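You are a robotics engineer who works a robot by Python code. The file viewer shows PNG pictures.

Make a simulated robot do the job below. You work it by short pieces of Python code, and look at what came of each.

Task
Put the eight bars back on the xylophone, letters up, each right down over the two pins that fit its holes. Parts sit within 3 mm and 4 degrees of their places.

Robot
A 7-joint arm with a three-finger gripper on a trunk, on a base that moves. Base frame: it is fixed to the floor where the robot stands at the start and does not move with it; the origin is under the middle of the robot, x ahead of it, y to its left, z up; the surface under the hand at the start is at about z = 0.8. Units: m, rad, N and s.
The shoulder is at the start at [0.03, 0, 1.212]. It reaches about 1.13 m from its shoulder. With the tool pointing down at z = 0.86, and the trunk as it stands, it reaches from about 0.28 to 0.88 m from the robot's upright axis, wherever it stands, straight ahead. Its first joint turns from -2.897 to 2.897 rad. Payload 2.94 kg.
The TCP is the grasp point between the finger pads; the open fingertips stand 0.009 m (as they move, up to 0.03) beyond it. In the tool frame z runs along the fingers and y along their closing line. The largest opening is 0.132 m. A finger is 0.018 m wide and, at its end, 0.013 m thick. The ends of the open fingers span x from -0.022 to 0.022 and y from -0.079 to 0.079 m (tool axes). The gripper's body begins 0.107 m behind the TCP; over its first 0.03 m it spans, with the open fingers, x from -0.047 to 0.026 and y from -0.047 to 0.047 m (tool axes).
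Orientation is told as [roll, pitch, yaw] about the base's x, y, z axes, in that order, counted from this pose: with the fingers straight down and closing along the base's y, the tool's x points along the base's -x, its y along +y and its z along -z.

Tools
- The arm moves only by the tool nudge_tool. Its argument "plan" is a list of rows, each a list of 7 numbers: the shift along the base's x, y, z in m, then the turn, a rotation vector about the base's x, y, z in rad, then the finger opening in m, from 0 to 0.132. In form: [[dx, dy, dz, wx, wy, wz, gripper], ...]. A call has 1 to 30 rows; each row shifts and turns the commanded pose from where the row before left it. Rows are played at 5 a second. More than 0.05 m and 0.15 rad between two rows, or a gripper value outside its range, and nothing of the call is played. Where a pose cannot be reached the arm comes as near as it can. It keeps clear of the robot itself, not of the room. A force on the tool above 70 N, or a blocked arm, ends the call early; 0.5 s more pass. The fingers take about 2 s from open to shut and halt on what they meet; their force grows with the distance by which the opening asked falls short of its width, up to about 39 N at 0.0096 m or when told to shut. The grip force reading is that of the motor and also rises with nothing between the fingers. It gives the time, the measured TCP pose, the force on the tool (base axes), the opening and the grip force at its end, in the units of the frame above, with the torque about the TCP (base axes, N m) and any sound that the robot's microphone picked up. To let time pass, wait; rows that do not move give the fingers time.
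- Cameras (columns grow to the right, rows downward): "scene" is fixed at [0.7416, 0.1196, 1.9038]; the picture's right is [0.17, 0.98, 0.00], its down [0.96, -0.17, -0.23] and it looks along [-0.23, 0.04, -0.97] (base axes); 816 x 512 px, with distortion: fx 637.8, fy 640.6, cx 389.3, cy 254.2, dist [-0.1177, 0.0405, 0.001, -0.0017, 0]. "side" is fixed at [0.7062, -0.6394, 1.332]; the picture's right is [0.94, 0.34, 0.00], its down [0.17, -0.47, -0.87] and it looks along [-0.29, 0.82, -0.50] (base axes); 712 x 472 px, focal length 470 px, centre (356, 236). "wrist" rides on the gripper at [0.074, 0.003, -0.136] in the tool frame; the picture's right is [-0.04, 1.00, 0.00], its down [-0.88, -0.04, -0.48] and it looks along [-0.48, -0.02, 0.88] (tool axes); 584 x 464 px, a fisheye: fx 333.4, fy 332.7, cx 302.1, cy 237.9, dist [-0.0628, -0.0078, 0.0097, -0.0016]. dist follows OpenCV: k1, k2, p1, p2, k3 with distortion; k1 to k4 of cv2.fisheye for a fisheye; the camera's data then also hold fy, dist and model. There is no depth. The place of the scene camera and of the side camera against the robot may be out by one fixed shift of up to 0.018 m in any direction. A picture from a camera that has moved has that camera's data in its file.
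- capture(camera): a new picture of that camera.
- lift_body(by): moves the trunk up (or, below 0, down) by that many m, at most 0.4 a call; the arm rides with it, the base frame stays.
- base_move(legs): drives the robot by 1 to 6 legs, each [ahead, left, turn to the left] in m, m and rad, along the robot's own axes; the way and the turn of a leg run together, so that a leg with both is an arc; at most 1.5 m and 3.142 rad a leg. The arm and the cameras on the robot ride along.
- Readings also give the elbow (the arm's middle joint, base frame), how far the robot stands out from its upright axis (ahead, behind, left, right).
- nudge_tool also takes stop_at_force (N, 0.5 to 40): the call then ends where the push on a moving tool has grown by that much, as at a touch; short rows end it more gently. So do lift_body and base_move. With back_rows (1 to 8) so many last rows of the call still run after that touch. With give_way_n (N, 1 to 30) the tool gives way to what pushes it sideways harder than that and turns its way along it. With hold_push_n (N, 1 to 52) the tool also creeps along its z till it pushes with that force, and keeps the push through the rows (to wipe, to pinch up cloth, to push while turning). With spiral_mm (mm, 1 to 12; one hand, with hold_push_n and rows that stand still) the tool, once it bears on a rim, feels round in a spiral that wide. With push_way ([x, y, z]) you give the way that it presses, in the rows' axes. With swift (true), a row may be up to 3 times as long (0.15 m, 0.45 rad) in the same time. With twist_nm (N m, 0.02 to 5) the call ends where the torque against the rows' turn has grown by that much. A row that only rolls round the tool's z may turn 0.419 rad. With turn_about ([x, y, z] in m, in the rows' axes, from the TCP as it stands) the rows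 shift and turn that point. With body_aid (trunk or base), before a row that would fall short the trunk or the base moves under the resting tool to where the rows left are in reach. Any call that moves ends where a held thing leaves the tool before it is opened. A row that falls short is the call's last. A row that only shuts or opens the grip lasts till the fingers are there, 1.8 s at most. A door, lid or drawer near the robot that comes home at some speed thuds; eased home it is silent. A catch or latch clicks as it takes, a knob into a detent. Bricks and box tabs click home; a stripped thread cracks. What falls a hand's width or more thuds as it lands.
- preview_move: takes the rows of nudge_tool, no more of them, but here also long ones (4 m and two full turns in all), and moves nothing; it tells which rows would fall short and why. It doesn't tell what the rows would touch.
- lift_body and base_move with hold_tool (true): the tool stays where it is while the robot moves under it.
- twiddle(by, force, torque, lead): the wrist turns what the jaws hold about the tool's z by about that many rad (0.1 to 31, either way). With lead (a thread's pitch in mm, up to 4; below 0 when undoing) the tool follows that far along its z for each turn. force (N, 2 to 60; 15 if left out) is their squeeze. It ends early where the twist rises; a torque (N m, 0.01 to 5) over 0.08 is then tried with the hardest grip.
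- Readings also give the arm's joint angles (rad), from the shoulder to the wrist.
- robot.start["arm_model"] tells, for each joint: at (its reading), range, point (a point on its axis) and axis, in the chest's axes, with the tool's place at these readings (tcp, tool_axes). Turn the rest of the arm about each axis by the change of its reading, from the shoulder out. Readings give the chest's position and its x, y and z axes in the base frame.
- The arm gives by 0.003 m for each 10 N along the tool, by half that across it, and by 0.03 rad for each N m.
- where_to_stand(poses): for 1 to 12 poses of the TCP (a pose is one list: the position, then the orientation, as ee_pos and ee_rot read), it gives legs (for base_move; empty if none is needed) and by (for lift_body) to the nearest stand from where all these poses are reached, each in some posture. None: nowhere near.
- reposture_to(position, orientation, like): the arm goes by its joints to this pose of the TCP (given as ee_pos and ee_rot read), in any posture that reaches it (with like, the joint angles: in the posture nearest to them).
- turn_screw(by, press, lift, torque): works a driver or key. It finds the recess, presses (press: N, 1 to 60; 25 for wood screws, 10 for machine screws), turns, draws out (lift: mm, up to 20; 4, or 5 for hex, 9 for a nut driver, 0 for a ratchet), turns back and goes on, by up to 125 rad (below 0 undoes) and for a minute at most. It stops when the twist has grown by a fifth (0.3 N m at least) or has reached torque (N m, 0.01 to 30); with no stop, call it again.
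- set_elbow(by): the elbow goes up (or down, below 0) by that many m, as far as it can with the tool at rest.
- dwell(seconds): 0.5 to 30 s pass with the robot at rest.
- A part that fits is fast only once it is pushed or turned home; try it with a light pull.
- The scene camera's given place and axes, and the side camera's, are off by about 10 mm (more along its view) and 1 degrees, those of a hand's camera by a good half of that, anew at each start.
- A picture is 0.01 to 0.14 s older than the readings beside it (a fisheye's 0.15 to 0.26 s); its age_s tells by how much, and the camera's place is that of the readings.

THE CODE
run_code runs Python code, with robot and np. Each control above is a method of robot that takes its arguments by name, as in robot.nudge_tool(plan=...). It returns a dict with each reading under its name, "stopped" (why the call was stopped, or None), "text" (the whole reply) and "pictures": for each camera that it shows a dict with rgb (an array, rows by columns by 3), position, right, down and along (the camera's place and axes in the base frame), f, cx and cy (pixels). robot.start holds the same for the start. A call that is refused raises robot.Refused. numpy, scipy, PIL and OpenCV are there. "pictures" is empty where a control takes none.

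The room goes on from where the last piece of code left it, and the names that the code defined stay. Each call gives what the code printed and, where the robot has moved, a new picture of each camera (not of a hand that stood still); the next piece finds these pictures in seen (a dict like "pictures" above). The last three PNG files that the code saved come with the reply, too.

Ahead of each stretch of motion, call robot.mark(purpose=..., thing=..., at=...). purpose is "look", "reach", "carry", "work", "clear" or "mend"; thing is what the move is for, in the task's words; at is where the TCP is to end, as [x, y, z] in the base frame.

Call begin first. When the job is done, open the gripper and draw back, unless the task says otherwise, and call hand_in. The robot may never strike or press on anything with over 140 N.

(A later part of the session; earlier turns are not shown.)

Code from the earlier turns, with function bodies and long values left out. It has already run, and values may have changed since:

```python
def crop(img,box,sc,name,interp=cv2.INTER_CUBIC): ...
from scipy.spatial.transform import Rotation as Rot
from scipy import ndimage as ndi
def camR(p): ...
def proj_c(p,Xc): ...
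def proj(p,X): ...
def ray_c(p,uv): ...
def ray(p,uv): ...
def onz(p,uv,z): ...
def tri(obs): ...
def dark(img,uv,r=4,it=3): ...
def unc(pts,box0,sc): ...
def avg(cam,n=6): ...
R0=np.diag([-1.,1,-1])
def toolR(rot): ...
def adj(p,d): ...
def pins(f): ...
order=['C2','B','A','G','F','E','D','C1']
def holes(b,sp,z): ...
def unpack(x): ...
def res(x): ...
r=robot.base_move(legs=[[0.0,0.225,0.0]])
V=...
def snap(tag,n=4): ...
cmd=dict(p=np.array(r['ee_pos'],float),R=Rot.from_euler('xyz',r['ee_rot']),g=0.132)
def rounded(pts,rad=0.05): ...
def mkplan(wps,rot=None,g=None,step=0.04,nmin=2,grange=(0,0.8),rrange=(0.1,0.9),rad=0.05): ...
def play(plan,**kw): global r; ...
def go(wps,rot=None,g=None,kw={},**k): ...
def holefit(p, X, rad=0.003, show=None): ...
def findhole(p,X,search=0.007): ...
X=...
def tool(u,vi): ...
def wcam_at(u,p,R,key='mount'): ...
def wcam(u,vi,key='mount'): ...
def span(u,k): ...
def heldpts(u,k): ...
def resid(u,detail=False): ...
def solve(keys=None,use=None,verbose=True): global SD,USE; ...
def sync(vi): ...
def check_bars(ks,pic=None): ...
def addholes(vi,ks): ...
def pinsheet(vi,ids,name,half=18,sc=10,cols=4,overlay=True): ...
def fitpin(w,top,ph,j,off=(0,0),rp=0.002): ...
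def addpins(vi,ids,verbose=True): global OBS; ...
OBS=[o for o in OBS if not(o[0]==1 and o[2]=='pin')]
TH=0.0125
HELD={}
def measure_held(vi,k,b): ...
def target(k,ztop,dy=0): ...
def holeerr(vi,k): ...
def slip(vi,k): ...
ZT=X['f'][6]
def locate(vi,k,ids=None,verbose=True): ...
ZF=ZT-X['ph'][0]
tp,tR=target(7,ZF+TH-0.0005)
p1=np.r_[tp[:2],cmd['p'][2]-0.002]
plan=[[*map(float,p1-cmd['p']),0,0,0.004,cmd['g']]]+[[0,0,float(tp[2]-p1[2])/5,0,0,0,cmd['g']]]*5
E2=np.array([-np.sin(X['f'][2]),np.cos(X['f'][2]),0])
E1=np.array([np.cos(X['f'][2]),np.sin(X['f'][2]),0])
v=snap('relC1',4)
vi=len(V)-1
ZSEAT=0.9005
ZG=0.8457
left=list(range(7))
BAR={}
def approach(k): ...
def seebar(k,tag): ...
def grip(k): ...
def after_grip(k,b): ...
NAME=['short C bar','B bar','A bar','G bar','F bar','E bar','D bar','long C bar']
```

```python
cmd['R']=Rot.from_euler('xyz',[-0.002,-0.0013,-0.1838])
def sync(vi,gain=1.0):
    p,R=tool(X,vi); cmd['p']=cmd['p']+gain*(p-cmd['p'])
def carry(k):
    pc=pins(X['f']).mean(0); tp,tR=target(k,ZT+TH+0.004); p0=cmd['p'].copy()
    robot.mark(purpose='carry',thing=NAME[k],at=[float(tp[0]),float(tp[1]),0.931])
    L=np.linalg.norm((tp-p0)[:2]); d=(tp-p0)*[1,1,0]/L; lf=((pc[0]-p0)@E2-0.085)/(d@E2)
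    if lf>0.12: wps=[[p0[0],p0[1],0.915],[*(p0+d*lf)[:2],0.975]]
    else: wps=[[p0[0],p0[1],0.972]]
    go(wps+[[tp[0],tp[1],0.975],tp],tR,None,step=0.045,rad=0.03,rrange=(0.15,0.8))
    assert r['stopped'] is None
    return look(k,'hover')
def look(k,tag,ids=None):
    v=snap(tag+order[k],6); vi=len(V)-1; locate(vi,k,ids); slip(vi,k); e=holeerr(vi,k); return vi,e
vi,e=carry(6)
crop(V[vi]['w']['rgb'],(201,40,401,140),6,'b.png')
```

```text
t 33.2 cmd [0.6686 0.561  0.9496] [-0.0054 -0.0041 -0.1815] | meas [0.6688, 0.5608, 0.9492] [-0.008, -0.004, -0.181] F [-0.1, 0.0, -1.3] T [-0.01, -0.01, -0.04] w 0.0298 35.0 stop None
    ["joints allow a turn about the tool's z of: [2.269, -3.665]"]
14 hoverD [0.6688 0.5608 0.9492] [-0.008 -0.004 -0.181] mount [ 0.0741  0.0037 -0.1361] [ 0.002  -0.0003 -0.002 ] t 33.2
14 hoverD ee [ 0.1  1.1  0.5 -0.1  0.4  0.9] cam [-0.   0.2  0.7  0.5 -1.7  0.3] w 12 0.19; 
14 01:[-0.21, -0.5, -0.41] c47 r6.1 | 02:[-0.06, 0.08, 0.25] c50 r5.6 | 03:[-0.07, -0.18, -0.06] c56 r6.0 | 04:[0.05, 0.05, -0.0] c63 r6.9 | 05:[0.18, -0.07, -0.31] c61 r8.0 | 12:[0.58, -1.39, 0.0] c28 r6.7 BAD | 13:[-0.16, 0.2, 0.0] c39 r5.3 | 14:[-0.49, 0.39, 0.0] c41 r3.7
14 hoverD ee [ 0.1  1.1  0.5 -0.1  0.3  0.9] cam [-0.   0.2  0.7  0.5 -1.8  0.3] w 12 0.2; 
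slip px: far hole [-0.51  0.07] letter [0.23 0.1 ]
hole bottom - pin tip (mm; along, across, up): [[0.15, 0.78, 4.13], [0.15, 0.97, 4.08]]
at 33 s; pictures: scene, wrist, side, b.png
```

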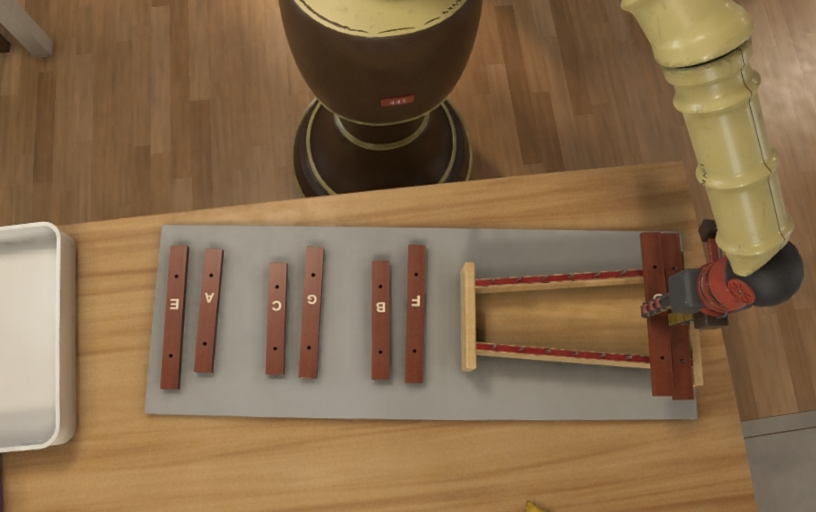

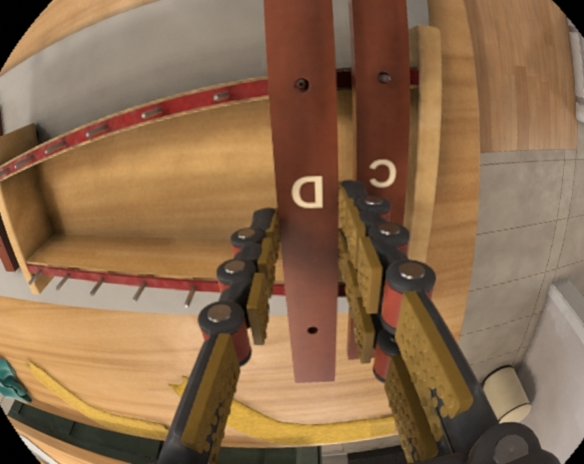

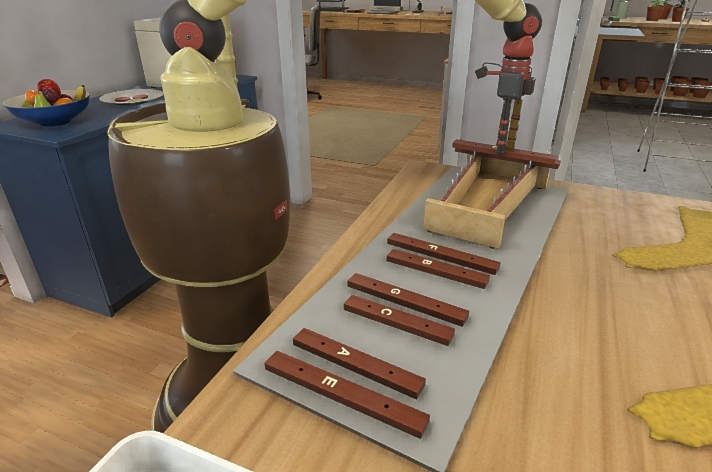

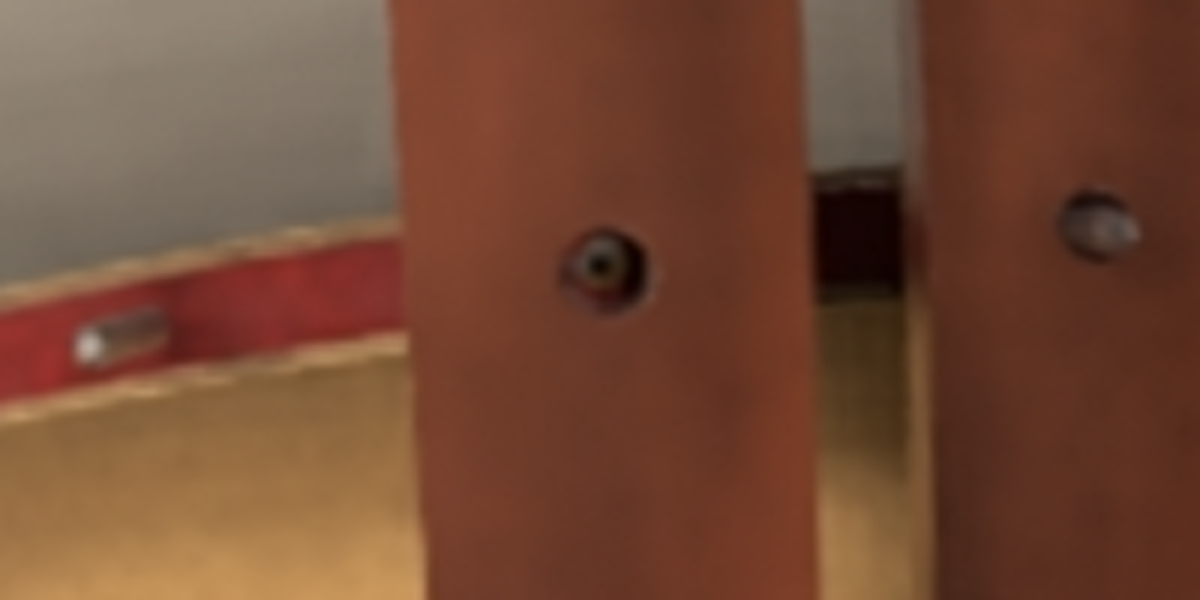

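```python
def insert(k,vi,e,zend=0.9313,gain=0.7):
    assert np.abs(e[:,:2]).max()<2.6 and 1<e[:,2].min()
    p,_=tool(X,vi); cmd['p'][2]=p[2]; m=e.mean(0)/1000; d=-(E1*m[0]+E2*m[1])*gain
    dyaw=-(e[1,1]-e[0,1])/1000/span(X,k); dyaw=0.4*dyaw if abs(dyaw)>0.004 else 0.
    dz=zend-p[2]+0.002; n=int(np.ceil(-dz/0.0048))
    plan=[[float(d[0]),float(d[1]),-0.002,0,0,float(dyaw),cmd['g']]]+[[0,0,float(dz/n),0,0,0,cmd['g']]]*n
    play(plan,stop_at_force=6)
    return look(k,'down')
vi,e=insert(6,vi,e)
crop(V[vi]['w']['rgb'],(150,30,470,400),3,'b.png')
```

```text
t 34.8 cmd [0.6684 0.5604 0.9313] [-0.0054 -0.0041 -0.1815] | meas [0.6696, 0.5608, 0.9298] [-0.008, -0.004, -0.181] F [-0.1, -1.1, -0.9] T [0.01, 0.0, 0.01] w 0.0298 34.9 stop None
    ["joints allow a turn about the tool's z of: [2.269, -3.665]"]
15 downD [0.6696 0.5608 0.9298] [-0.008 -0.004 -0.181] mount [ 0.0747  0.0041 -0.1367] [ 0.0006  0.0013 -0.001 ] t 34.8
15 downD ee [-1.1 -0.6  0.7  0.7 -0.   0.5] cam [-0.9 -2.   0.2 -0.2 -0.3 -0. ] w 11 0.3; 
15 02:[-0.11, -0.16, 0.1] c52 r6.0 | 03:[-0.1, 0.03, 0.16] c59 r7.6 | 04:[0.05, 0.27, 0.34] c65 r7.6 | 05:[0.14, -0.17, -0.7] c60 r8.6 | 12:[0.62, -1.03, 0.0] c30 r5.9 | 13:[-0.31, 0.46, 0.0] c39 r4.8 | 14:[-0.42, 0.38, 0.0] c47 r3.5
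15 downD ee [-1.1 -0.6  0.7  0.7 -0.1  0.5] cam [-0.9 -2.   0.2 -0.2 -0.3 -0. ] w 11 0.29; 
slip px: far hole None letter [0.23 0.11]
hole bottom - pin tip (mm; along, across, up): [[-0.03, -0.89, -15.13], [-0.03, -0.76, -15.15]]
at 35 s; pictures: scene, wrist, side, b.png
```

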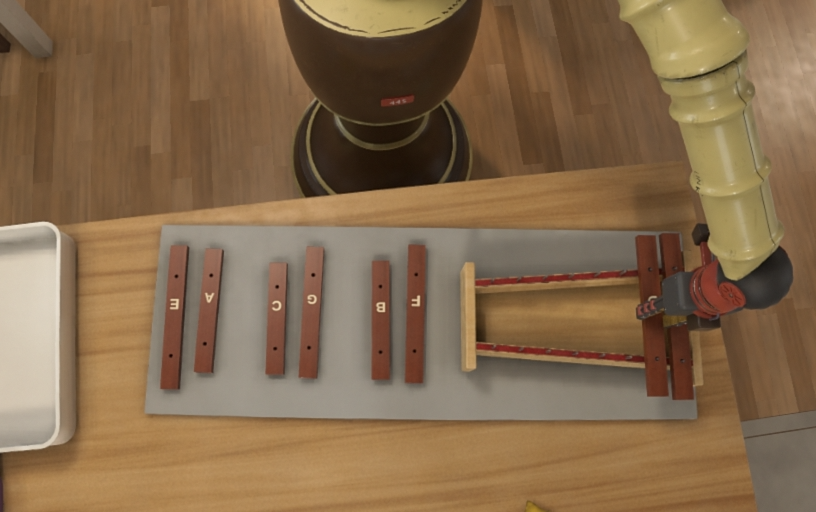

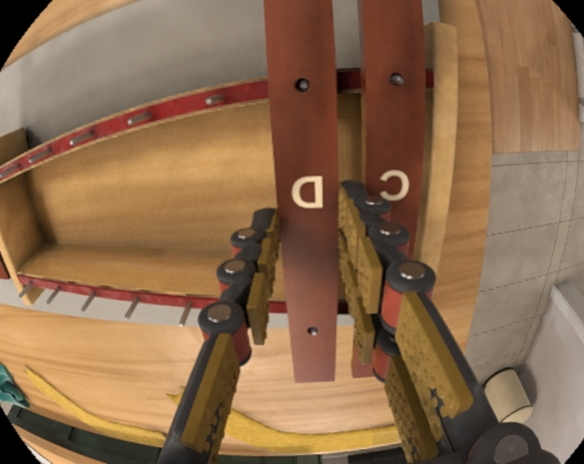

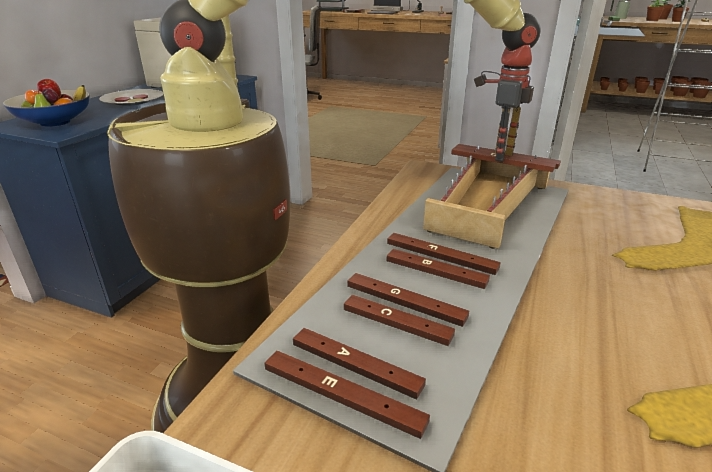

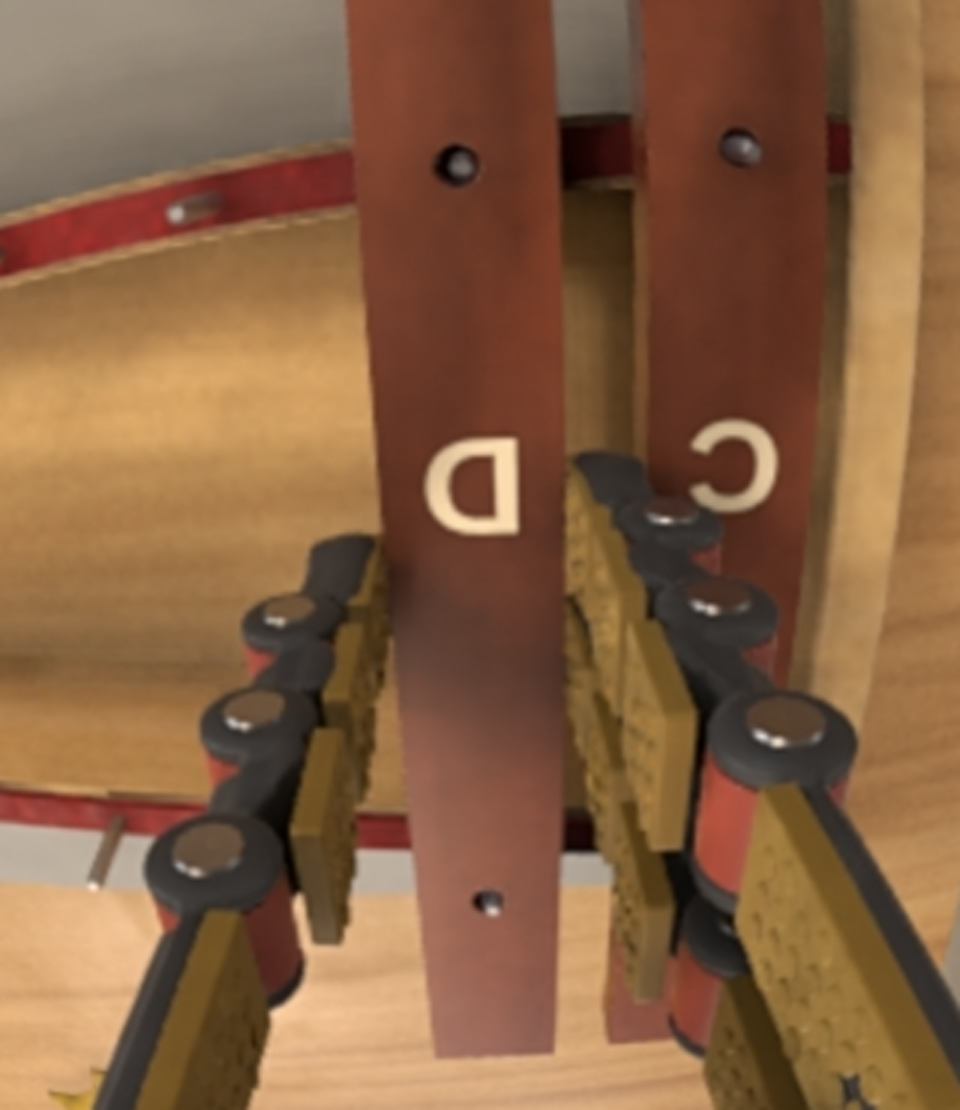

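```python
def barheight(vi,k):
    # height of a placed bar's top from its far end edge and its letter, against the picture at the grip
    h=HELD[k]; w0=wcam(X,h['vi']); w=wcam(X,vi); tp,tR=tool(X,h['vi']); c0=tp+tR@h['c']; e0=tR@h['R'][:,0]
    def edge(w,c,e):
        t=np.linspace(0.085,0.150,261); n=np.cross([0,0,1],e); pr=0
        for o in np.linspace(-0.008,0.008,9):
            uv=proj(w,c+np.outer(t,e)+n*o); pr=pr+np.stack([ndi.map_coordinates(w['rgb'][...,i].astype(float),[uv[:,1],uv[:,0]],order=1) for i in range(3)],1)
        g=np.linalg.norm(ndi.gaussian_filter1d(pr,3,axis=0,order=1),axis=1); g[np.abs(t-span(X,k)*0.905)>0.014]=0; i=g.argmax(); return t[i],proj(w,c+t[i]*e)[0]
    L,_=edge(w0,c0,e0); c=pins(X['f']).mean(0)[k].copy(); c[2]=ZSEAT; L2,uv=edge(w,c,E1)
    d=ray(w,uv)[0]; t=((c+L*E1-w['position'])@E1)/(d@E1); z=w['position'][2]+t*d[2]
    print('half length',round(L,4),'top of',order[k],'over seat (mm):',round((z-ZSEAT)*1000,1)); return z-ZSEAT
def release(k,vi,e):
    assert r['stopped'] is None and e[:,2].max()<-12
    sync(vi); robot.mark(purpose='clear',thing=NAME[k],at=[float(cmd['p'][0]),float(cmd['p'][1]),0.97])
    up=max(0,0.9311-cmd['p'][2]) if k<7 else 0
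    play([[0,0,float(up),0,0,0,0.035]]+([[0,0,0,0,0,0,0.035]] if up>0 else []))
    v=snap('rel'+order[k],4); vi=len(V)-1; locate(vi,k,verbose=False); sync(vi)
    return vi,barheight(vi,k)
barheight(11,7)
vi,hz=release(6,vi,e)
crop(V[vi]['w']['rgb'],(150,30,470,400),3,'b.png'); check_bars(left)
```

```text
half length 0.135 top of C1 over seat (mm): -0.9
t 35.9 cmd [0.6685 0.5602 0.9311] [-0.0054 -0.0041 -0.1815] | meas [0.6688, 0.5612, 0.9315] [-0.01, -0.003, -0.181] F [0.6, 0.6, -0.1] T [-0.01, -0.03, 0.02] w 0.0352 0.1 stop None
    ["joints allow a turn about the tool's z of: [2.269, -3.665]"]
16 relD [0.6688 0.5612 0.9315] [-0.01  -0.003 -0.181] mount [ 0.0746  0.003  -0.1372] [ 0.0012  0.0021 -0.0036] t 35.9
16 relD ee [-0.7 -1.6  0.3  0.5  0.7  1.7] cam [-0.2 -1.9 -0.6 -0.1 -0.3 -1.5] w 10 0.38; 
16 relD ee [-0.7 -1.6  0.3  0.4  0.7  1.7] cam [-0.2 -1.9 -0.6 -0.2 -0.3 -1.5] w 10 0.37; 
half length 0.1292 top of D over seat (mm): -1.0
C2 [[-0.0, -0.2], [0.1, -0.0]]
B [[0.1, -0.0], [-0.1, -0.1]]
A [[-0.0, -0.1], [0.1, 0.2]]
G [[-0.1, -0.0], [0.1, -0.1]]
F [[-0.1, -0.1], [0.1, -0.1]]
E [[-0.1, 0.0], [-0.1, 0.0]]
at 36 s; pictures: scene, wrist, side, b.png
```

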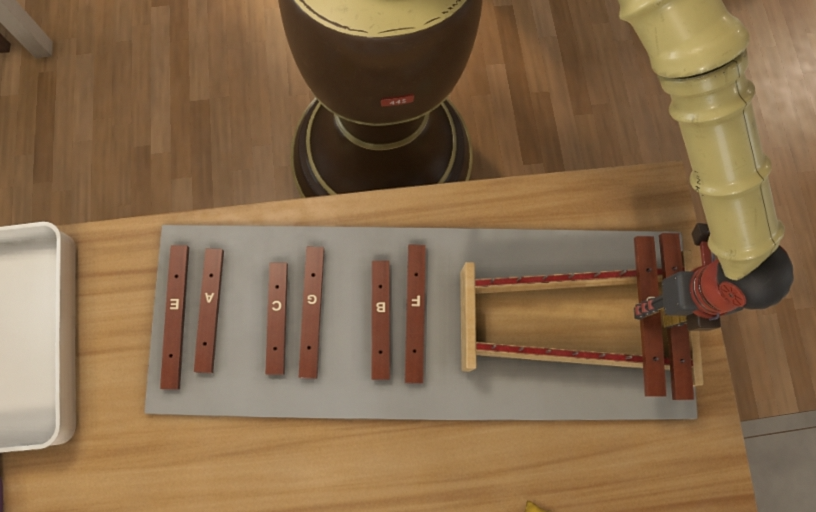

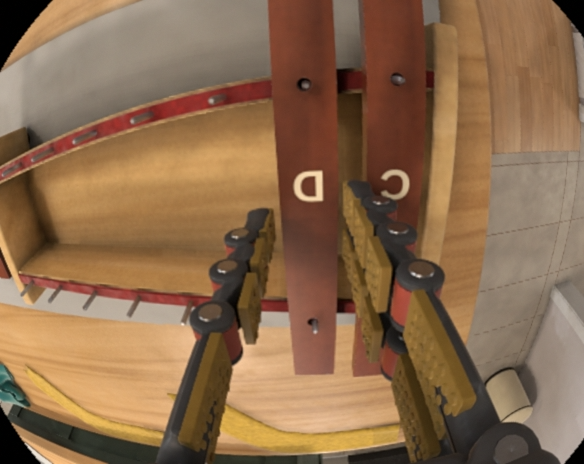

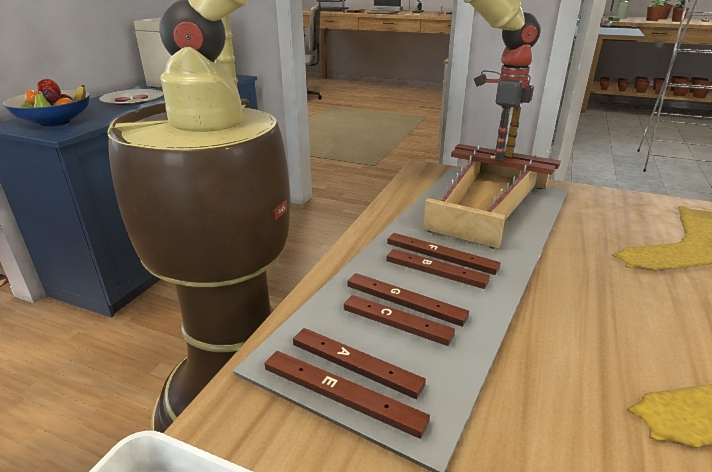

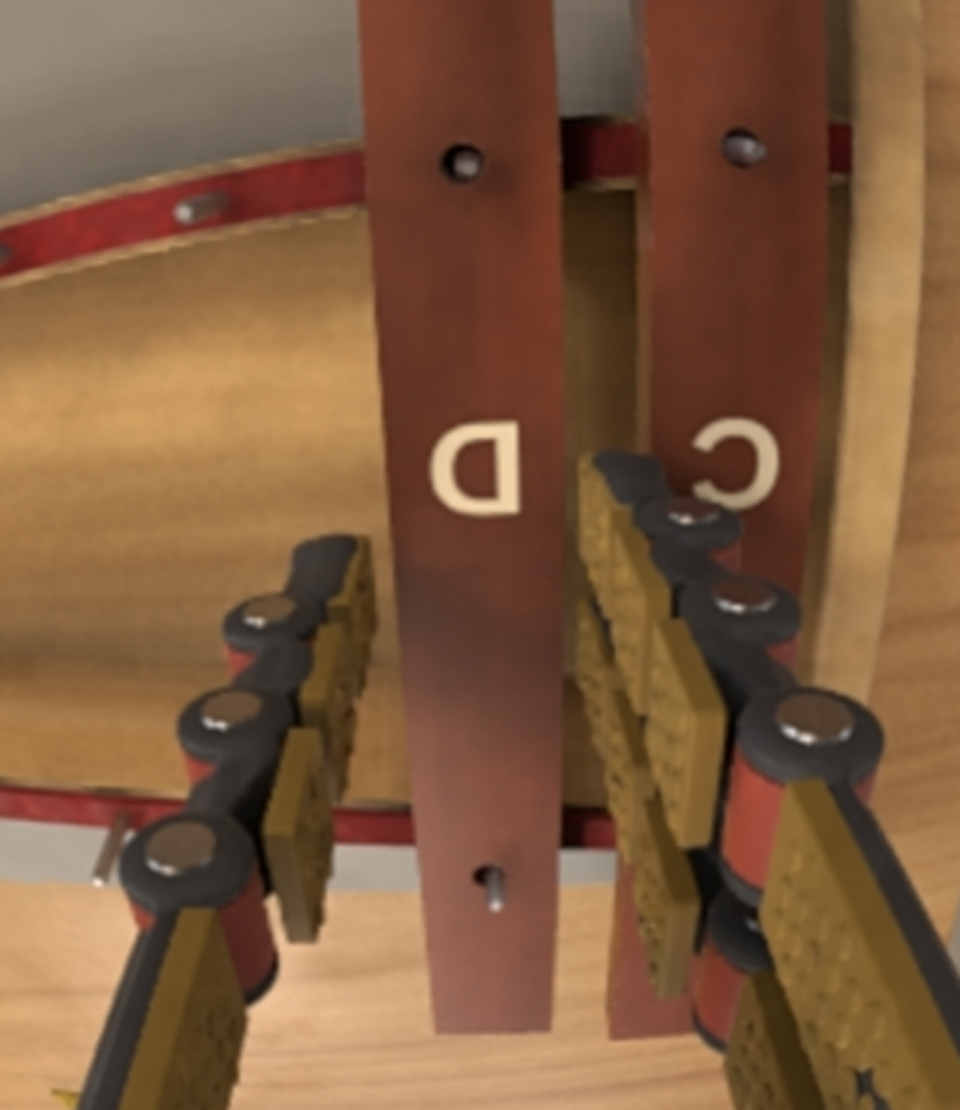

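```python
approach(5); grip(5); vi,e=carry(5)
crop(V[vi]['w']['rgb'],(201,40,401,140),5,'b.png')
```

```text
t 41.5 cmd [ 0.5267 -0.2163  0.866 ] [ 0.      0.     -0.1657] | meas [0.527, -0.2142, 0.8654] [-0.004, 0.002, -0.163] F [-0.6, -0.3, 0.0] T [0.03, 0.03, -0.01] w 0.0446 0.2 stop None
    ["joints allow a turn about the tool's z of: [3.491, -2.443]"]
17 aboveE [ 0.527  -0.2142  0.8654] [-0.004  0.002 -0.163] mount [ 0.0747  0.0042 -0.1363] [-0.0018 -0.0006  0.0009] t 41.5
17 [('C2', 0, 3.0, [-1.3, 1.6]), ('C2', 1, 2.85, [-1.4, 1.8]), ('A', 0, 3.14, [-1.0, 1.6]), ('G', 1, 2.81, [-1.6, 1.7]), ('E', 0, 3.08, [-0.9, 1.8]), ('E', 1, 3.24, [-0.8, 2.1])]
17 aboveE ee [ 0.8 -1.9  0.1  0.4 -0.7 -2.1] cam [ 1.1 -3.2  0.1  0.7  1.2 -0.1] w 6 0.09; 
bar [ 0.5268 -0.2162 -0.1654] [0.0001 0.0001 0.0004]
t 42.9 cmd [ 0.5268 -0.2162  0.8457] [ 0.      0.     -0.1654] | meas [0.528, -0.2136, 0.8451] [-0.004, 0.002, -0.163] F [-0.3, -0.2, 0.8] T [0.01, 0.02, 0.01] w 0.0446 0.0 stop None
    ["joints allow a turn about the tool's z of: [3.491, -2.443]"]
t 44.0 cmd [ 0.5268 -0.2162  0.8457] [ 0.      0.     -0.1654] | meas [0.5273, -0.2154, 0.8451] [-0.002, 0.003, -0.163] F [0.0, -0.9, 0.3] T [-0.03, -0.08, 0.01] w 0.03 36.0 stop None
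    ['mean force: [-0.17, -0.18, 0.06]', "joints allow a turn about the tool's z of: [3.491, -2.443]"]
18 gripE [ 0.5273 -0.2154  0.8451] [-0.002  0.003 -0.163] mount [ 0.0746  0.0047 -0.1369] [-0.0003 -0.0006 -0.0001] t 44.0
18 [('C2', 1, 2.92, [0.1, -0.4]), ('A', 0, 3.15, [0.4, -0.7])]
18 gripE ee [-0.5  0.5  0.2 -0.4  0.1 -1.4] cam [-0.3 -1.1 -0.5 -0.   0.4 -0.2] w 2 0.07; 
held E [-0.0003 -0.0002  0.0233] [ 0.0024 -0.003   0.0009] span 0.1365 0.1362
t 49.4 cmd [0.6614 0.5185 0.9492] [-0.0025  0.003  -0.1809] | meas [0.6615, 0.5188, 0.9494] [-0.001, 0.003, -0.183] F [0.1, 0.1, -0.1] T [-0.02, -0.01, -0.01] w 0.03 36.4 stop None
    ["joints allow a turn about the tool's z of: [2.269, -3.491]"]
19 hoverE [0.6615 0.5188 0.9494] [-0.001  0.003 -0.183] mount [ 0.073   0.0033 -0.1376] [ 0.0017 -0.0007 -0.0025] t 49.4
19 hoverE ee [-0.1 -0.   0.8 -0.4  1.4  0.8] cam [-1.3 -0.2 -0.5  0.8 -0.6 -0.1] w 11 0.28; 
19 00:[0.24, 1.92, -4.26] c17 r9.5 BAD | 01:[-0.05, 0.47, 0.73] c50 r6.4 | 02:[-0.05, 0.13, 0.16] c57 r6.2 | 03:[0.01, 0.25, 0.56] c61 r7.0 | 04:[0.13, -0.19, -0.66] c62 r7.9 | 11:[0.45, -0.71, 0.0] c32 r6.6 BAD | 12:[0.19, -0.21, 0.0] c38 r6.5 | 13:[-0.79, 0.6, 0.0] c39 r4.6
19 hoverE ee [-0.1  0.1  1.  -0.6  1.   0.7] cam [-1.3 -0.  -0.2  0.6 -1.  -0.2] w 10 0.27; 
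slip px: far hole [-0.43  0.07] letter [0.29 0.39]
hole bottom - pin tip (mm; along, across, up): [[-0.17, 0.52, 5.32], [-0.17, 0.33, 5.21]]
at 49 s; pictures: scene, wrist, side, b.png
```

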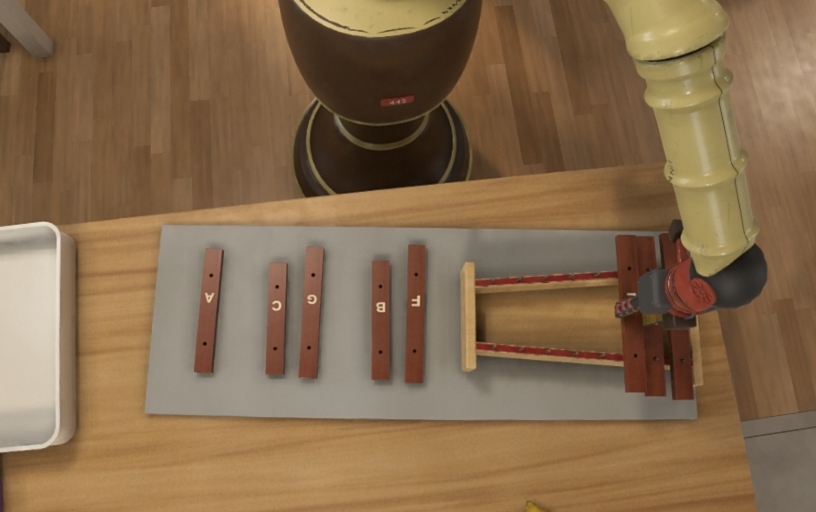

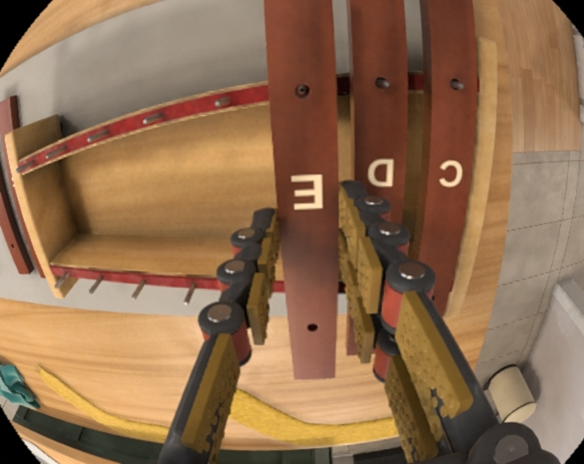

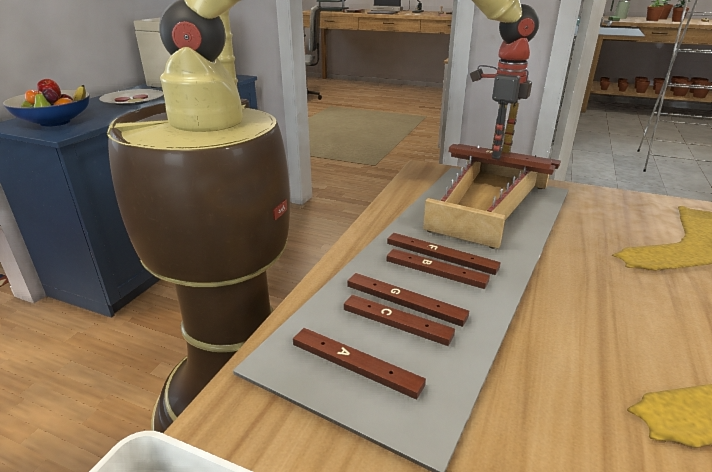

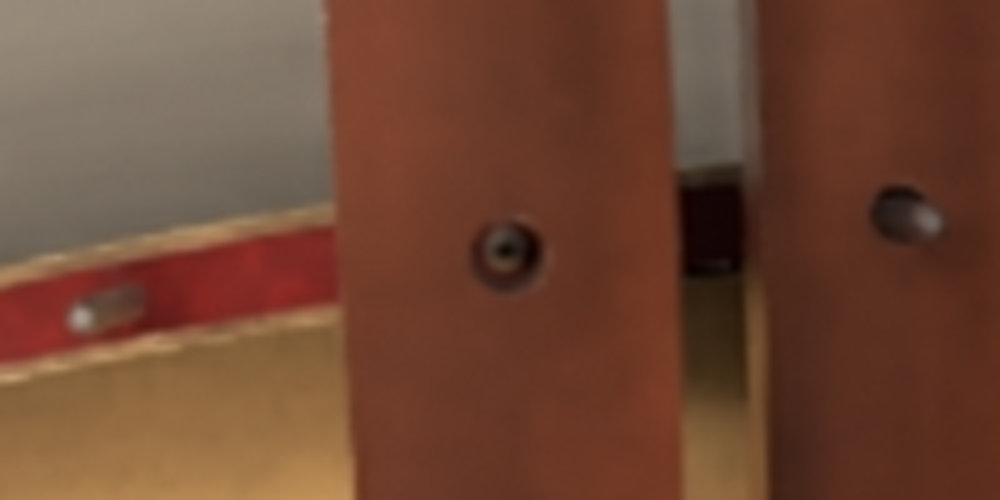

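```python
vi,e=insert(5,vi,e,zend=0.9318,gain=0.3)
vi,hz=release(5,vi,e)
crop(V[vi]['w']['rgb'],(150,30,470,400),2.5,'b.png'); check_bars(left)
```

```text
t 50.9 cmd [0.6615 0.5183 0.9318] [-0.0025  0.003  -0.1809] | meas [0.6615, 0.5182, 0.9316] [-0.001, 0.003, -0.183] F [-0.3, 1.5, -1.2] T [0.11, 0.03, 0.02] w 0.03 35.6 stop None
    ["joints allow a turn about the tool's z of: [2.269, -3.491]"]
20 downE [0.6615 0.5182 0.9316] [-0.001  0.003 -0.183] mount [ 0.0737  0.0037 -0.1359] [ 0.0011 -0.0029 -0.0034] t 50.9
20 downE ee [-0.4 -0.6  0.1 -1.7  0.6  0.2] cam [-0.9 -1.   0.5  1.9 -1.3 -0.4] w 11 0.24; 
20 01:[-0.14, 0.15, 0.52] c52 r7.3 | 02:[-0.02, -0.19, -0.16] c58 r5.9 | 03:[0.04, 0.28, 0.49] c63 r6.9 | 04:[0.08, -0.17, -0.69] c66 r10.0 | 11:[0.04, -0.06, 0.0] c37 r4.5 | 12:[0.13, -0.03, 0.0] c38 r3.5 | 13:[-0.47, 0.57, 0.0] c40 r4.2
20 downE ee [-0.4 -0.6  0.2 -1.7  0.6  0.2] cam [-0.9 -1.   0.5  1.8 -1.3 -0.4] w 11 0.24; 
slip px: far hole None letter [0.3  0.39]
hole bottom - pin tip (mm; along, across, up): [[-0.21, -0.74, -13.41], [-0.22, -1.0, -13.44]]
t 51.7 cmd [0.6611 0.5176 0.9318] [-0.0025  0.003  -0.1809] | meas [0.6615, 0.5182, 0.9318] [-0.001, 0.003, -0.183] F [-0.4, -0.5, 0.1] T [-0.01, 0.02, -0.01] w 0.035 0.1 stop None
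    ['mean force: [-0.19, 0.34, -0.57]', "joints allow a turn about the tool's z of: [2.269, -3.491]"]
21 relE [0.6615 0.5182 0.9318] [-0.001  0.003 -0.183] mount [ 0.0736  0.0037 -0.1359] [ 0.0016 -0.0028 -0.0032] t 51.7
21 relE ee [-0.6 -0.9 -0.3 -1.4  0.6  0.2] cam [-1.2 -1.3  0.1  2.  -1.7 -0.3] w 11 0.29; 
21 relE ee [-0.6 -0.9 -0.3 -1.4  0.7  0.3] cam [-1.2 -1.4  0.1  1.9 -1.6 -0.2] w 11 0.28; 
half length 0.1228 top of E over seat (mm): -0.2
C2 [[-0.0, -0.1], [0.1, 0.0]]
B [[0.1, -0.0], [-0.1, -0.0]]
A [[-0.0, -0.1], [0.1, 0.2]]
G [[-0.1, 0.0], [0.1, -0.1]]
F [[-0.1, -0.0], [0.1, -0.1]]
at 52 s; pictures: scene, wrist, side, b.png
```

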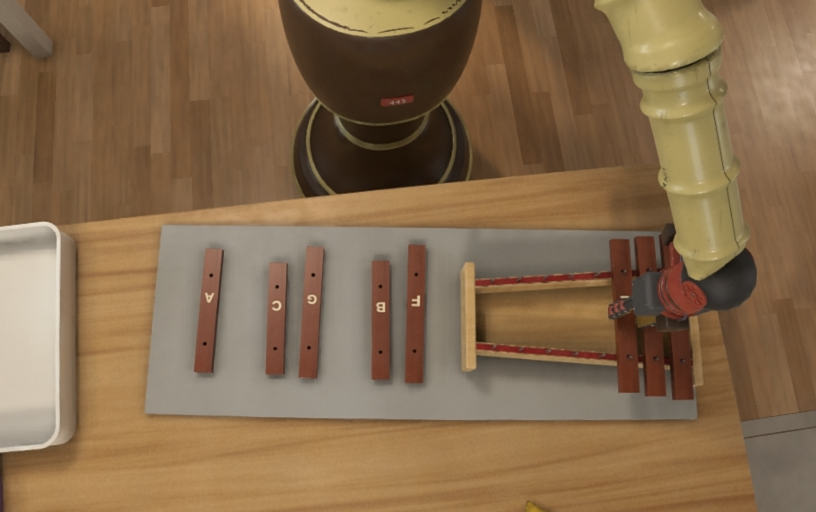

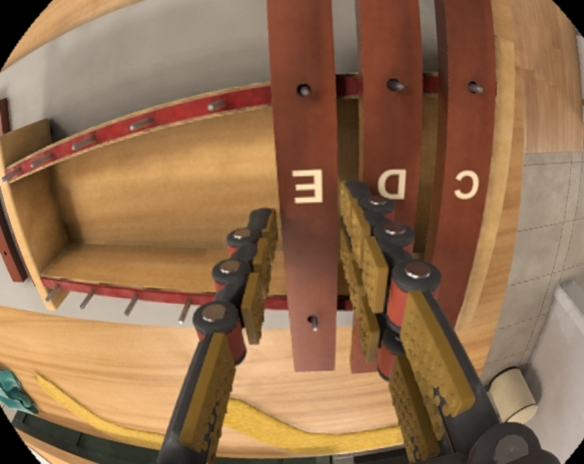

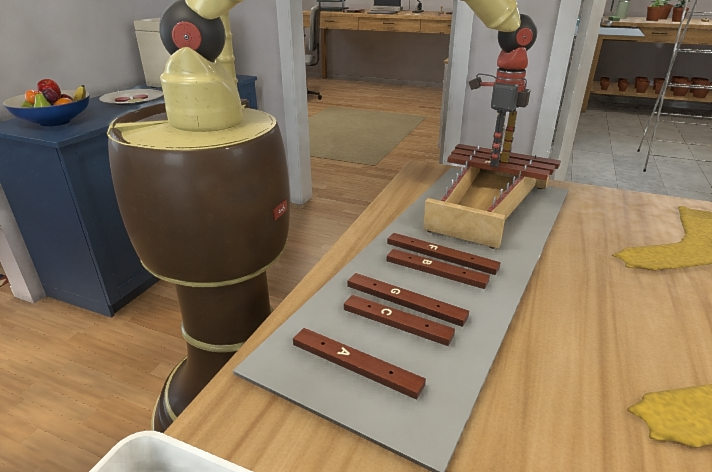

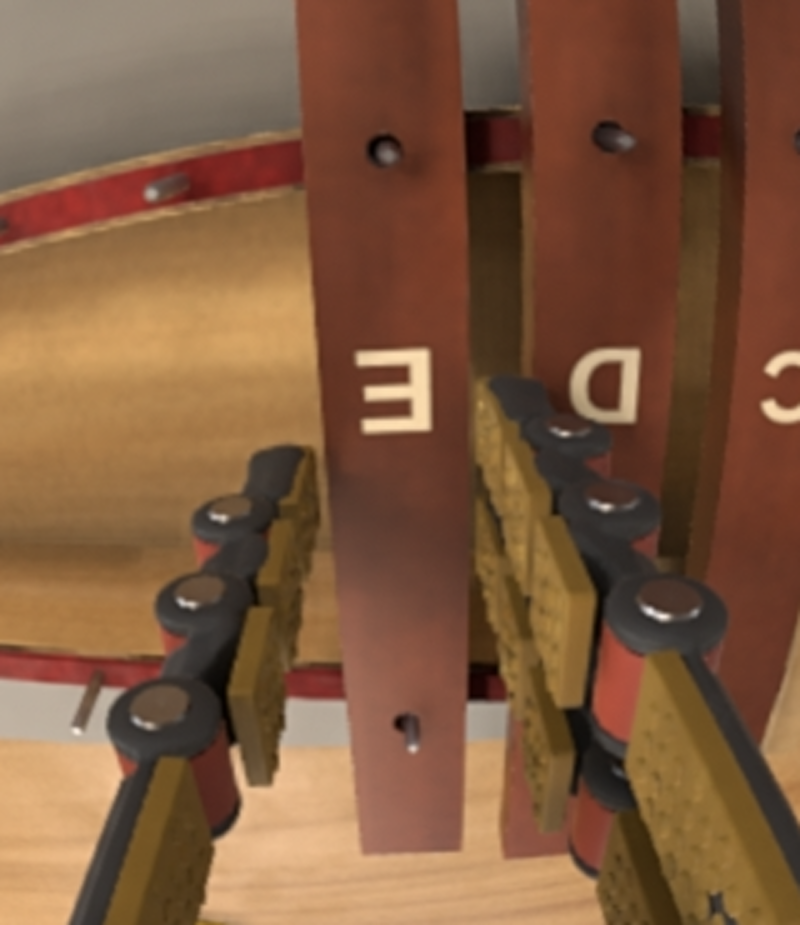

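```python
def letterpt(w,c):
    c=np.array(c,float)
    for it in range(2):
        a,b=np.meshgrid(np.linspace(-0.013,0.013,105),np.linspace(-0.012,0.012,97)); pts=c+np.outer(a.ravel(),E1)+np.outer(b.ravel(),E2)
        uv=proj(w,pts)
        if uv.min()<1 or uv[:,0].max()>582: return None
        g=ndi.map_coordinates(w['rgb'][...,1].astype(float),[uv[:,1],uv[:,0]],order=1); lo,hi=np.median(g),np.percentile(g,95)
        if hi-lo<60: return None
        m=np.clip(((g-lo)/(hi-lo)-0.4)/0.2,0,1); lab,n=ndi.label(m.reshape(a.shape)>0); big=np.argmax(np.bincount(lab.ravel())[1:])+1; m=m*(lab.ravel()==big)
        c=(pts*m[:,None]).sum(0)/m.sum()
    return c,m.sum()/16
LET={}
def setletter(vi,k):
    h=HELD[k]; tp,tR=tool(X,h['vi']); c0=tp+tR@h['c']; e0=tR@h['R'][:,0]; q,_=letterpt(wcam(X,h['vi']),c0-e0*0.021)
    c=pins(X['f']).mean(0)[k]+E1*((q-c0)@e0); c[2]=ZSEAT; p,a=letterpt(wcam(X,vi),c); X['L%d'%k]=p; LET[k]=a; print('letter',order[k],((p-c)@np.c_[E1,E2]*1000).round(2),round(a,1))
def addletters(vi):
    global OBS
    OBS=[o for o in OBS if not(o[0]==vi and o[2]=='pt')]; w=wcam(X,vi); out=[]
    for k in LET:
        f=letterpt(w,X['L%d'%k])
        if f is None: continue
        ok=abs(f[1]/LET[k]-1)<0.15
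        out.append((order[k],((f[0]-X['L%d'%k])@np.c_[E1,E2]*1000).round(2).tolist(),round(float(f[1]/LET[k]),2)))
        if ok and not(V[vi]['pos'][2]<0.945 and abs((X['L%d'%k]-V[vi]['pos'])@E2)<0.06): OBS.append((vi,'w','pt','L%d'%k,proj(w,f[0])[0],0.3))
    return out
def locate(vi,k,ids=None,verbose=True):
    if ids is None: ids=[(0,i) for i in range(max(0,k-4),k)]+[(1,i) for i in range(max(0,k-3),k-1)]
    for it in range(2):
        addpins(vi,ids,verbose=verbose and it==1); o=addletters(vi); det=solve(keys=['v%d'%vi],use=[vi],verbose=False)
    print('letters',o)
setletter(11,7); setletter(16,6); setletter(21,5); print(addletters(19))
_target=target
def target(k,ztop,dy=0.0005): return _target(k,ztop,dy)
approach(4); grip(4); vi,e=carry(4)
crop(V[vi]['w']['rgb'],(201,40,401,140),5,'b.png')
```

```text
letter C1 [-0.4   1.48] 112.1
letter D [-0.58 -0.28] 138.2
letter E [-0.38  0.45] 154.2
[('C1', [0.19, -0.04], 1.08), ('D', [0.28, 0.31], 1.0), ('E', [9.48, 1.64], 1.26)]
t 54.8 cmd [0.5895 0.1915 0.866 ] [ 0.      0.     -0.1994] | meas [0.5899, 0.1914, 0.8655] [-0.001, 0.0, -0.198] F [-0.2, 0.3, -1.3] T [-0.01, 0.03, -0.01] w 0.046 0.1 stop None
    ["joints allow a turn about the tool's z of: [2.793, -3.142]"]
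22 aboveF [0.5899 0.1914 0.8655] [-0.001  0.    -0.198] mount [ 0.0737  0.0039 -0.137 ] [ 0.0023  0.0007 -0.0015] t 54.8
22 [('C2', 0, 2.9, [1.3, 1.7]), ('C2', 1, 2.91, [1.0, 1.4]), ('B', 0, 3.08, [0.9, 1.2]), ('G', 0, 2.93, [1.4, 1.7]), ('G', 1, 2.86, [0.8, 1.5]), ('F', 0, 2.94, [0.7, 0.6]), ('F', 1, 3.16, [0.1, 1.0])]
22 aboveF ee [-0.8 -0.8  1.   1.5  1.5 -1.5] cam [-1.3 -1.8  0.4  0.8 -0.6 -2.2] w 7 0.1; 
bar [ 0.5894  0.1915 -0.1995] [-0.0001 -0.     -0.0001]
t 56.4 cmd [0.5894 0.1915 0.8457] [ 0.      0.     -0.1995] | meas [0.5902, 0.1936, 0.8442] [-0.001, 0.0, -0.198] F [-0.5, -0.1, 0.3] T [0.0, 0.0, -0.01] w 0.046 0.1 stop None
    ["joints allow a turn about the tool's z of: [2.793, -3.142]"]
t 57.5 cmd [0.5894 0.1915 0.8457] [ 0.      0.     -0.1995] | meas [0.59, 0.1934, 0.8447] [-0.001, 0.001, -0.198] F [0.2, -0.3, 0.2] T [-0.03, -0.05, 0.02] w 0.0299 35.1 stop None
    ['mean force: [-0.12, 0.05, 0.18]', "joints allow a turn about the tool's z of: [2.793, -3.142]"]
23 gripF [0.59   0.1934 0.8447] [-0.001  0.001 -0.198] mount [ 0.0751  0.0022 -0.1369] [-0.0001  0.0016 -0.0005] t 57.5
23 [('C2', 1, 2.88, [0.8, 2.5]), ('B', 0, 3.11, [0.6, 2.1]), ('G', 0, 2.93, [1.0, 2.4]), ('G', 1, 2.83, [0.5, 2.4])]
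23 gripF ee [-0.8 -1.9  0.6  0.9 -0.1 -0.8] cam [ 0.2 -1.4 -0.  -0.4  0.5 -1. ] w 4 0.08; 
held F [-0.0001 -0.0003  0.0234] [ 0.0001 -0.0011  0.0001] span 0.1301 0.1299
t 60.5 cmd [0.654  0.4766 0.9492] [-0.0001  0.0011 -0.1802] | meas [0.6554, 0.4792, 0.9466] [0.0, 0.001, -0.184] F [0.1, 0.0, -1.0] T [0.03, -0.04, -0.02] w 0.0299 35.4 stop None
    ["joints allow a turn about the tool's z of: [2.443, -3.491]"]
24 hoverF [0.6554 0.4792 0.9466] [ 0.     0.001 -0.184] mount [ 0.0738  0.0029 -0.1374] [ 0.0016  0.0017 -0.0034] t 60.5
24 hoverF ee [-0.8 -1.2  2.3 -0.1  0.9  2. ] cam [-1.1 -1.2  1.2 -0.5 -0.5 -0.7] w 9 0.18; 
24 00:[0.13, 0.73, 8.31] c37 r11.7 BAD | 01:[-0.09, 0.04, -0.03] c57 r7.6 | 02:[0.02, 0.29, 0.79] c63 r8.0 | 03:[0.04, -0.01, 0.02] c65 r7.2 | 11:[-0.47, 0.7, 0.0] c43 r4.4 | 12:[-0.16, 0.16, 0.0] c36 r5.8
24 hoverF ee [-0.8 -1.2  2.5 -0.5  0.5  2. ] cam [-1.1 -1.1  1.3 -1.  -0.9 -0.8] w 11 0.21; 
letters [('C1', [0.01, -0.13], 1.1), ('D', [0.2, -0.14], 1.08), ('E', [-0.14, 0.2], 0.96)]
slip px: far hole [-0.2   0.06] letter [0.04 0.04]
hole bottom - pin tip (mm; along, across, up): [[0.32, 2.05, 3.84], [0.32, 1.82, 3.8]]
at 61 s; pictures: scene, wrist, side, b.png
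```

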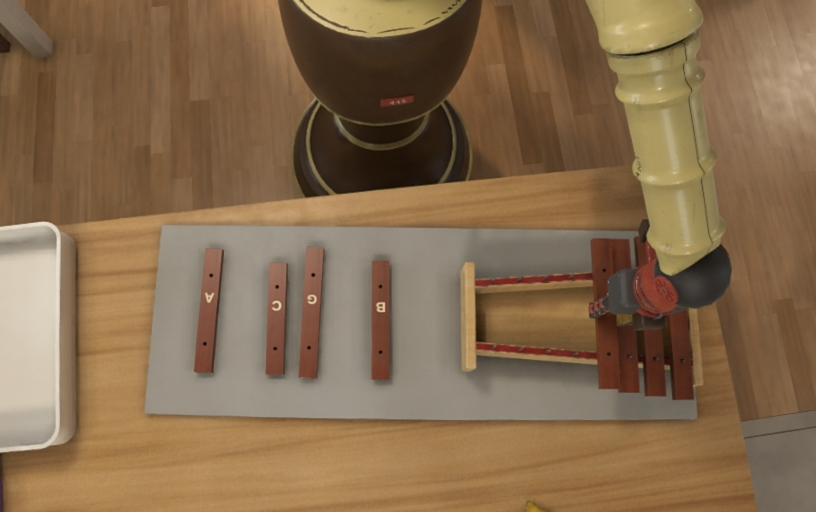

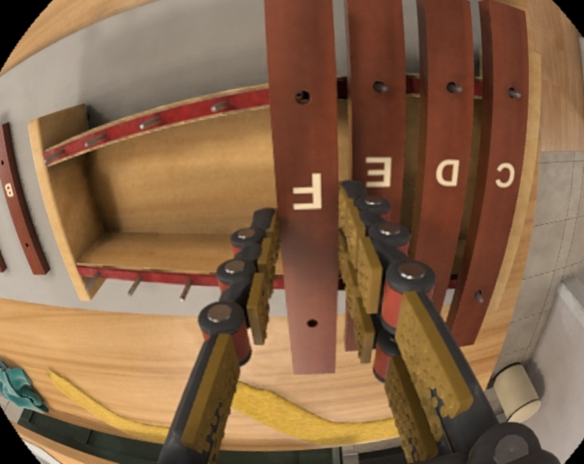

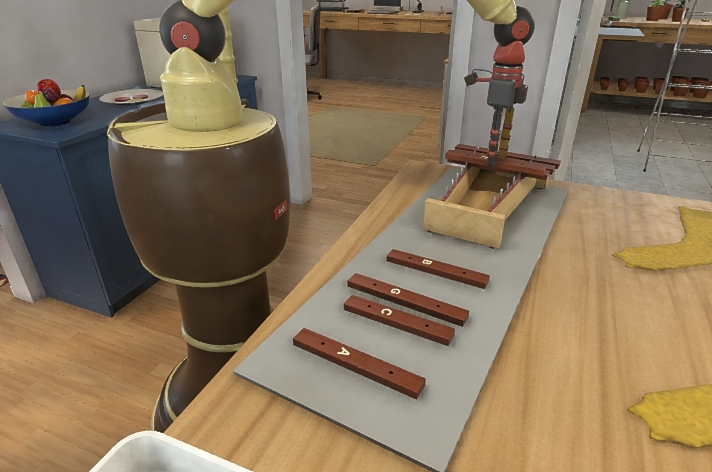

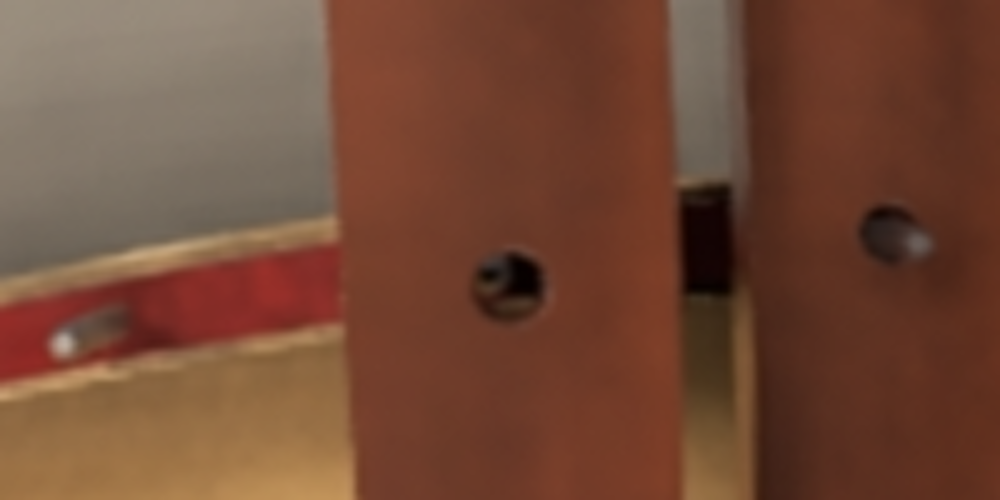

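```python
vi,e=insert(4,vi,e,zend=0.9318,gain=0.75)
vi,hz=release(4,vi,e); setletter(vi,4)
crop(V[vi]['w']['rgb'],(150,30,470,400),2.5,'b.png'); check_bars(left)
```

```text
t 61.9 cmd [0.6535 0.4753 0.9318] [-0.0001  0.0011 -0.1802] | meas [0.6547, 0.4776, 0.9306] [-0.002, 0.001, -0.184] F [-0.5, 1.1, 0.0] T [0.0, 0.03, 0.0] w 0.0299 35.0 stop None
    ["joints allow a turn about the tool's z of: [2.443, -3.491]"]
25 downF [0.6547 0.4776 0.9306] [-0.002  0.001 -0.184] mount [ 0.0757  0.0036 -0.1373] [ 0.0006  0.0013 -0.0032] t 61.9
25 downF ee [-1.  -0.8  2.1 -0.5  0.4  1.9] cam [ 0.4 -1.8  1.1 -0.4 -0.2 -0.6] w 8 0.17; 
25 00:[0.11, 0.75, 7.98] c36 r12.2 BAD | 01:[-0.09, 0.21, 0.34] c57 r6.5 | 02:[0.0, 0.11, 0.14] c62 r7.4 | 03:[0.03, -0.16, -0.77] c63 r7.6 | 11:[0.06, 0.06, 0.0] c36 r4.6 | 12:[0.07, -0.02, 0.0] c38 r4.3
25 downF ee [-1.  -0.9  2.1 -0.4  0.4  1.9] cam [ 0.4 -1.8  1.  -0.4 -0.1 -0.6] w 10 0.14; 
letters [('C1', [-0.09, -0.05], 1.09), ('D', [0.16, 0.03], 1.07), ('E', [-0.58, 0.42], 0.93)]
slip px: far hole [-0.14  0.12] letter [0.04 0.04]
hole bottom - pin tip (mm; along, across, up): [[-0.32, 0.59, -12.51], [-0.32, 0.33, -12.54]]
t 62.7 cmd [0.6537 0.4767 0.9327] [-0.0001  0.0011 -0.1802] | meas [0.6543, 0.4783, 0.9317] [-0.002, 0.001, -0.184] F [0.3, -0.4, 0.0] T [-0.01, 0.0, -0.01] w 0.0353 0.1 stop None
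    ['mean force: [0.01, 0.14, -0.57]', "joints allow a turn about the tool's z of: [2.443, -3.491]"]
26 relF [0.6543 0.4783 0.9317] [-0.002  0.001 -0.184] mount [ 0.0742  0.0012 -0.1364] [ 0.0003  0.0004 -0.0026] t 62.7
26 relF ee [-0.6 -2.2  0.4 -0.8  0.1  1.6] cam [-0.4 -0.5  0.2 -0.2 -0.2  0.1] w 10 0.15; 
26 relF ee [-0.6 -2.2  0.4 -0.8 -0.   1.7] cam [-0.4 -0.6  0.2 -0.2 -0.4  0.2] w 10 0.16; 
letters [('C1', [-0.04, -0.01], 1.09), ('D', [0.25, 0.02], 1.07), ('E', [-1.02, 0.61], 0.88)]
half length 0.1178 top of F over seat (mm): -0.6
letter F [-0.19  1.63] 127.1
C2 [[-0.0, -0.2], [0.1, 0.0]]
B [[0.1, -0.1], [-0.1, -0.0]]
A [[-0.0, -0.1], [0.0, 0.1]]
G [[-0.1, 0.0], [0.1, -0.1]]
at 63 s; pictures: scene, wrist, side, b.png
```

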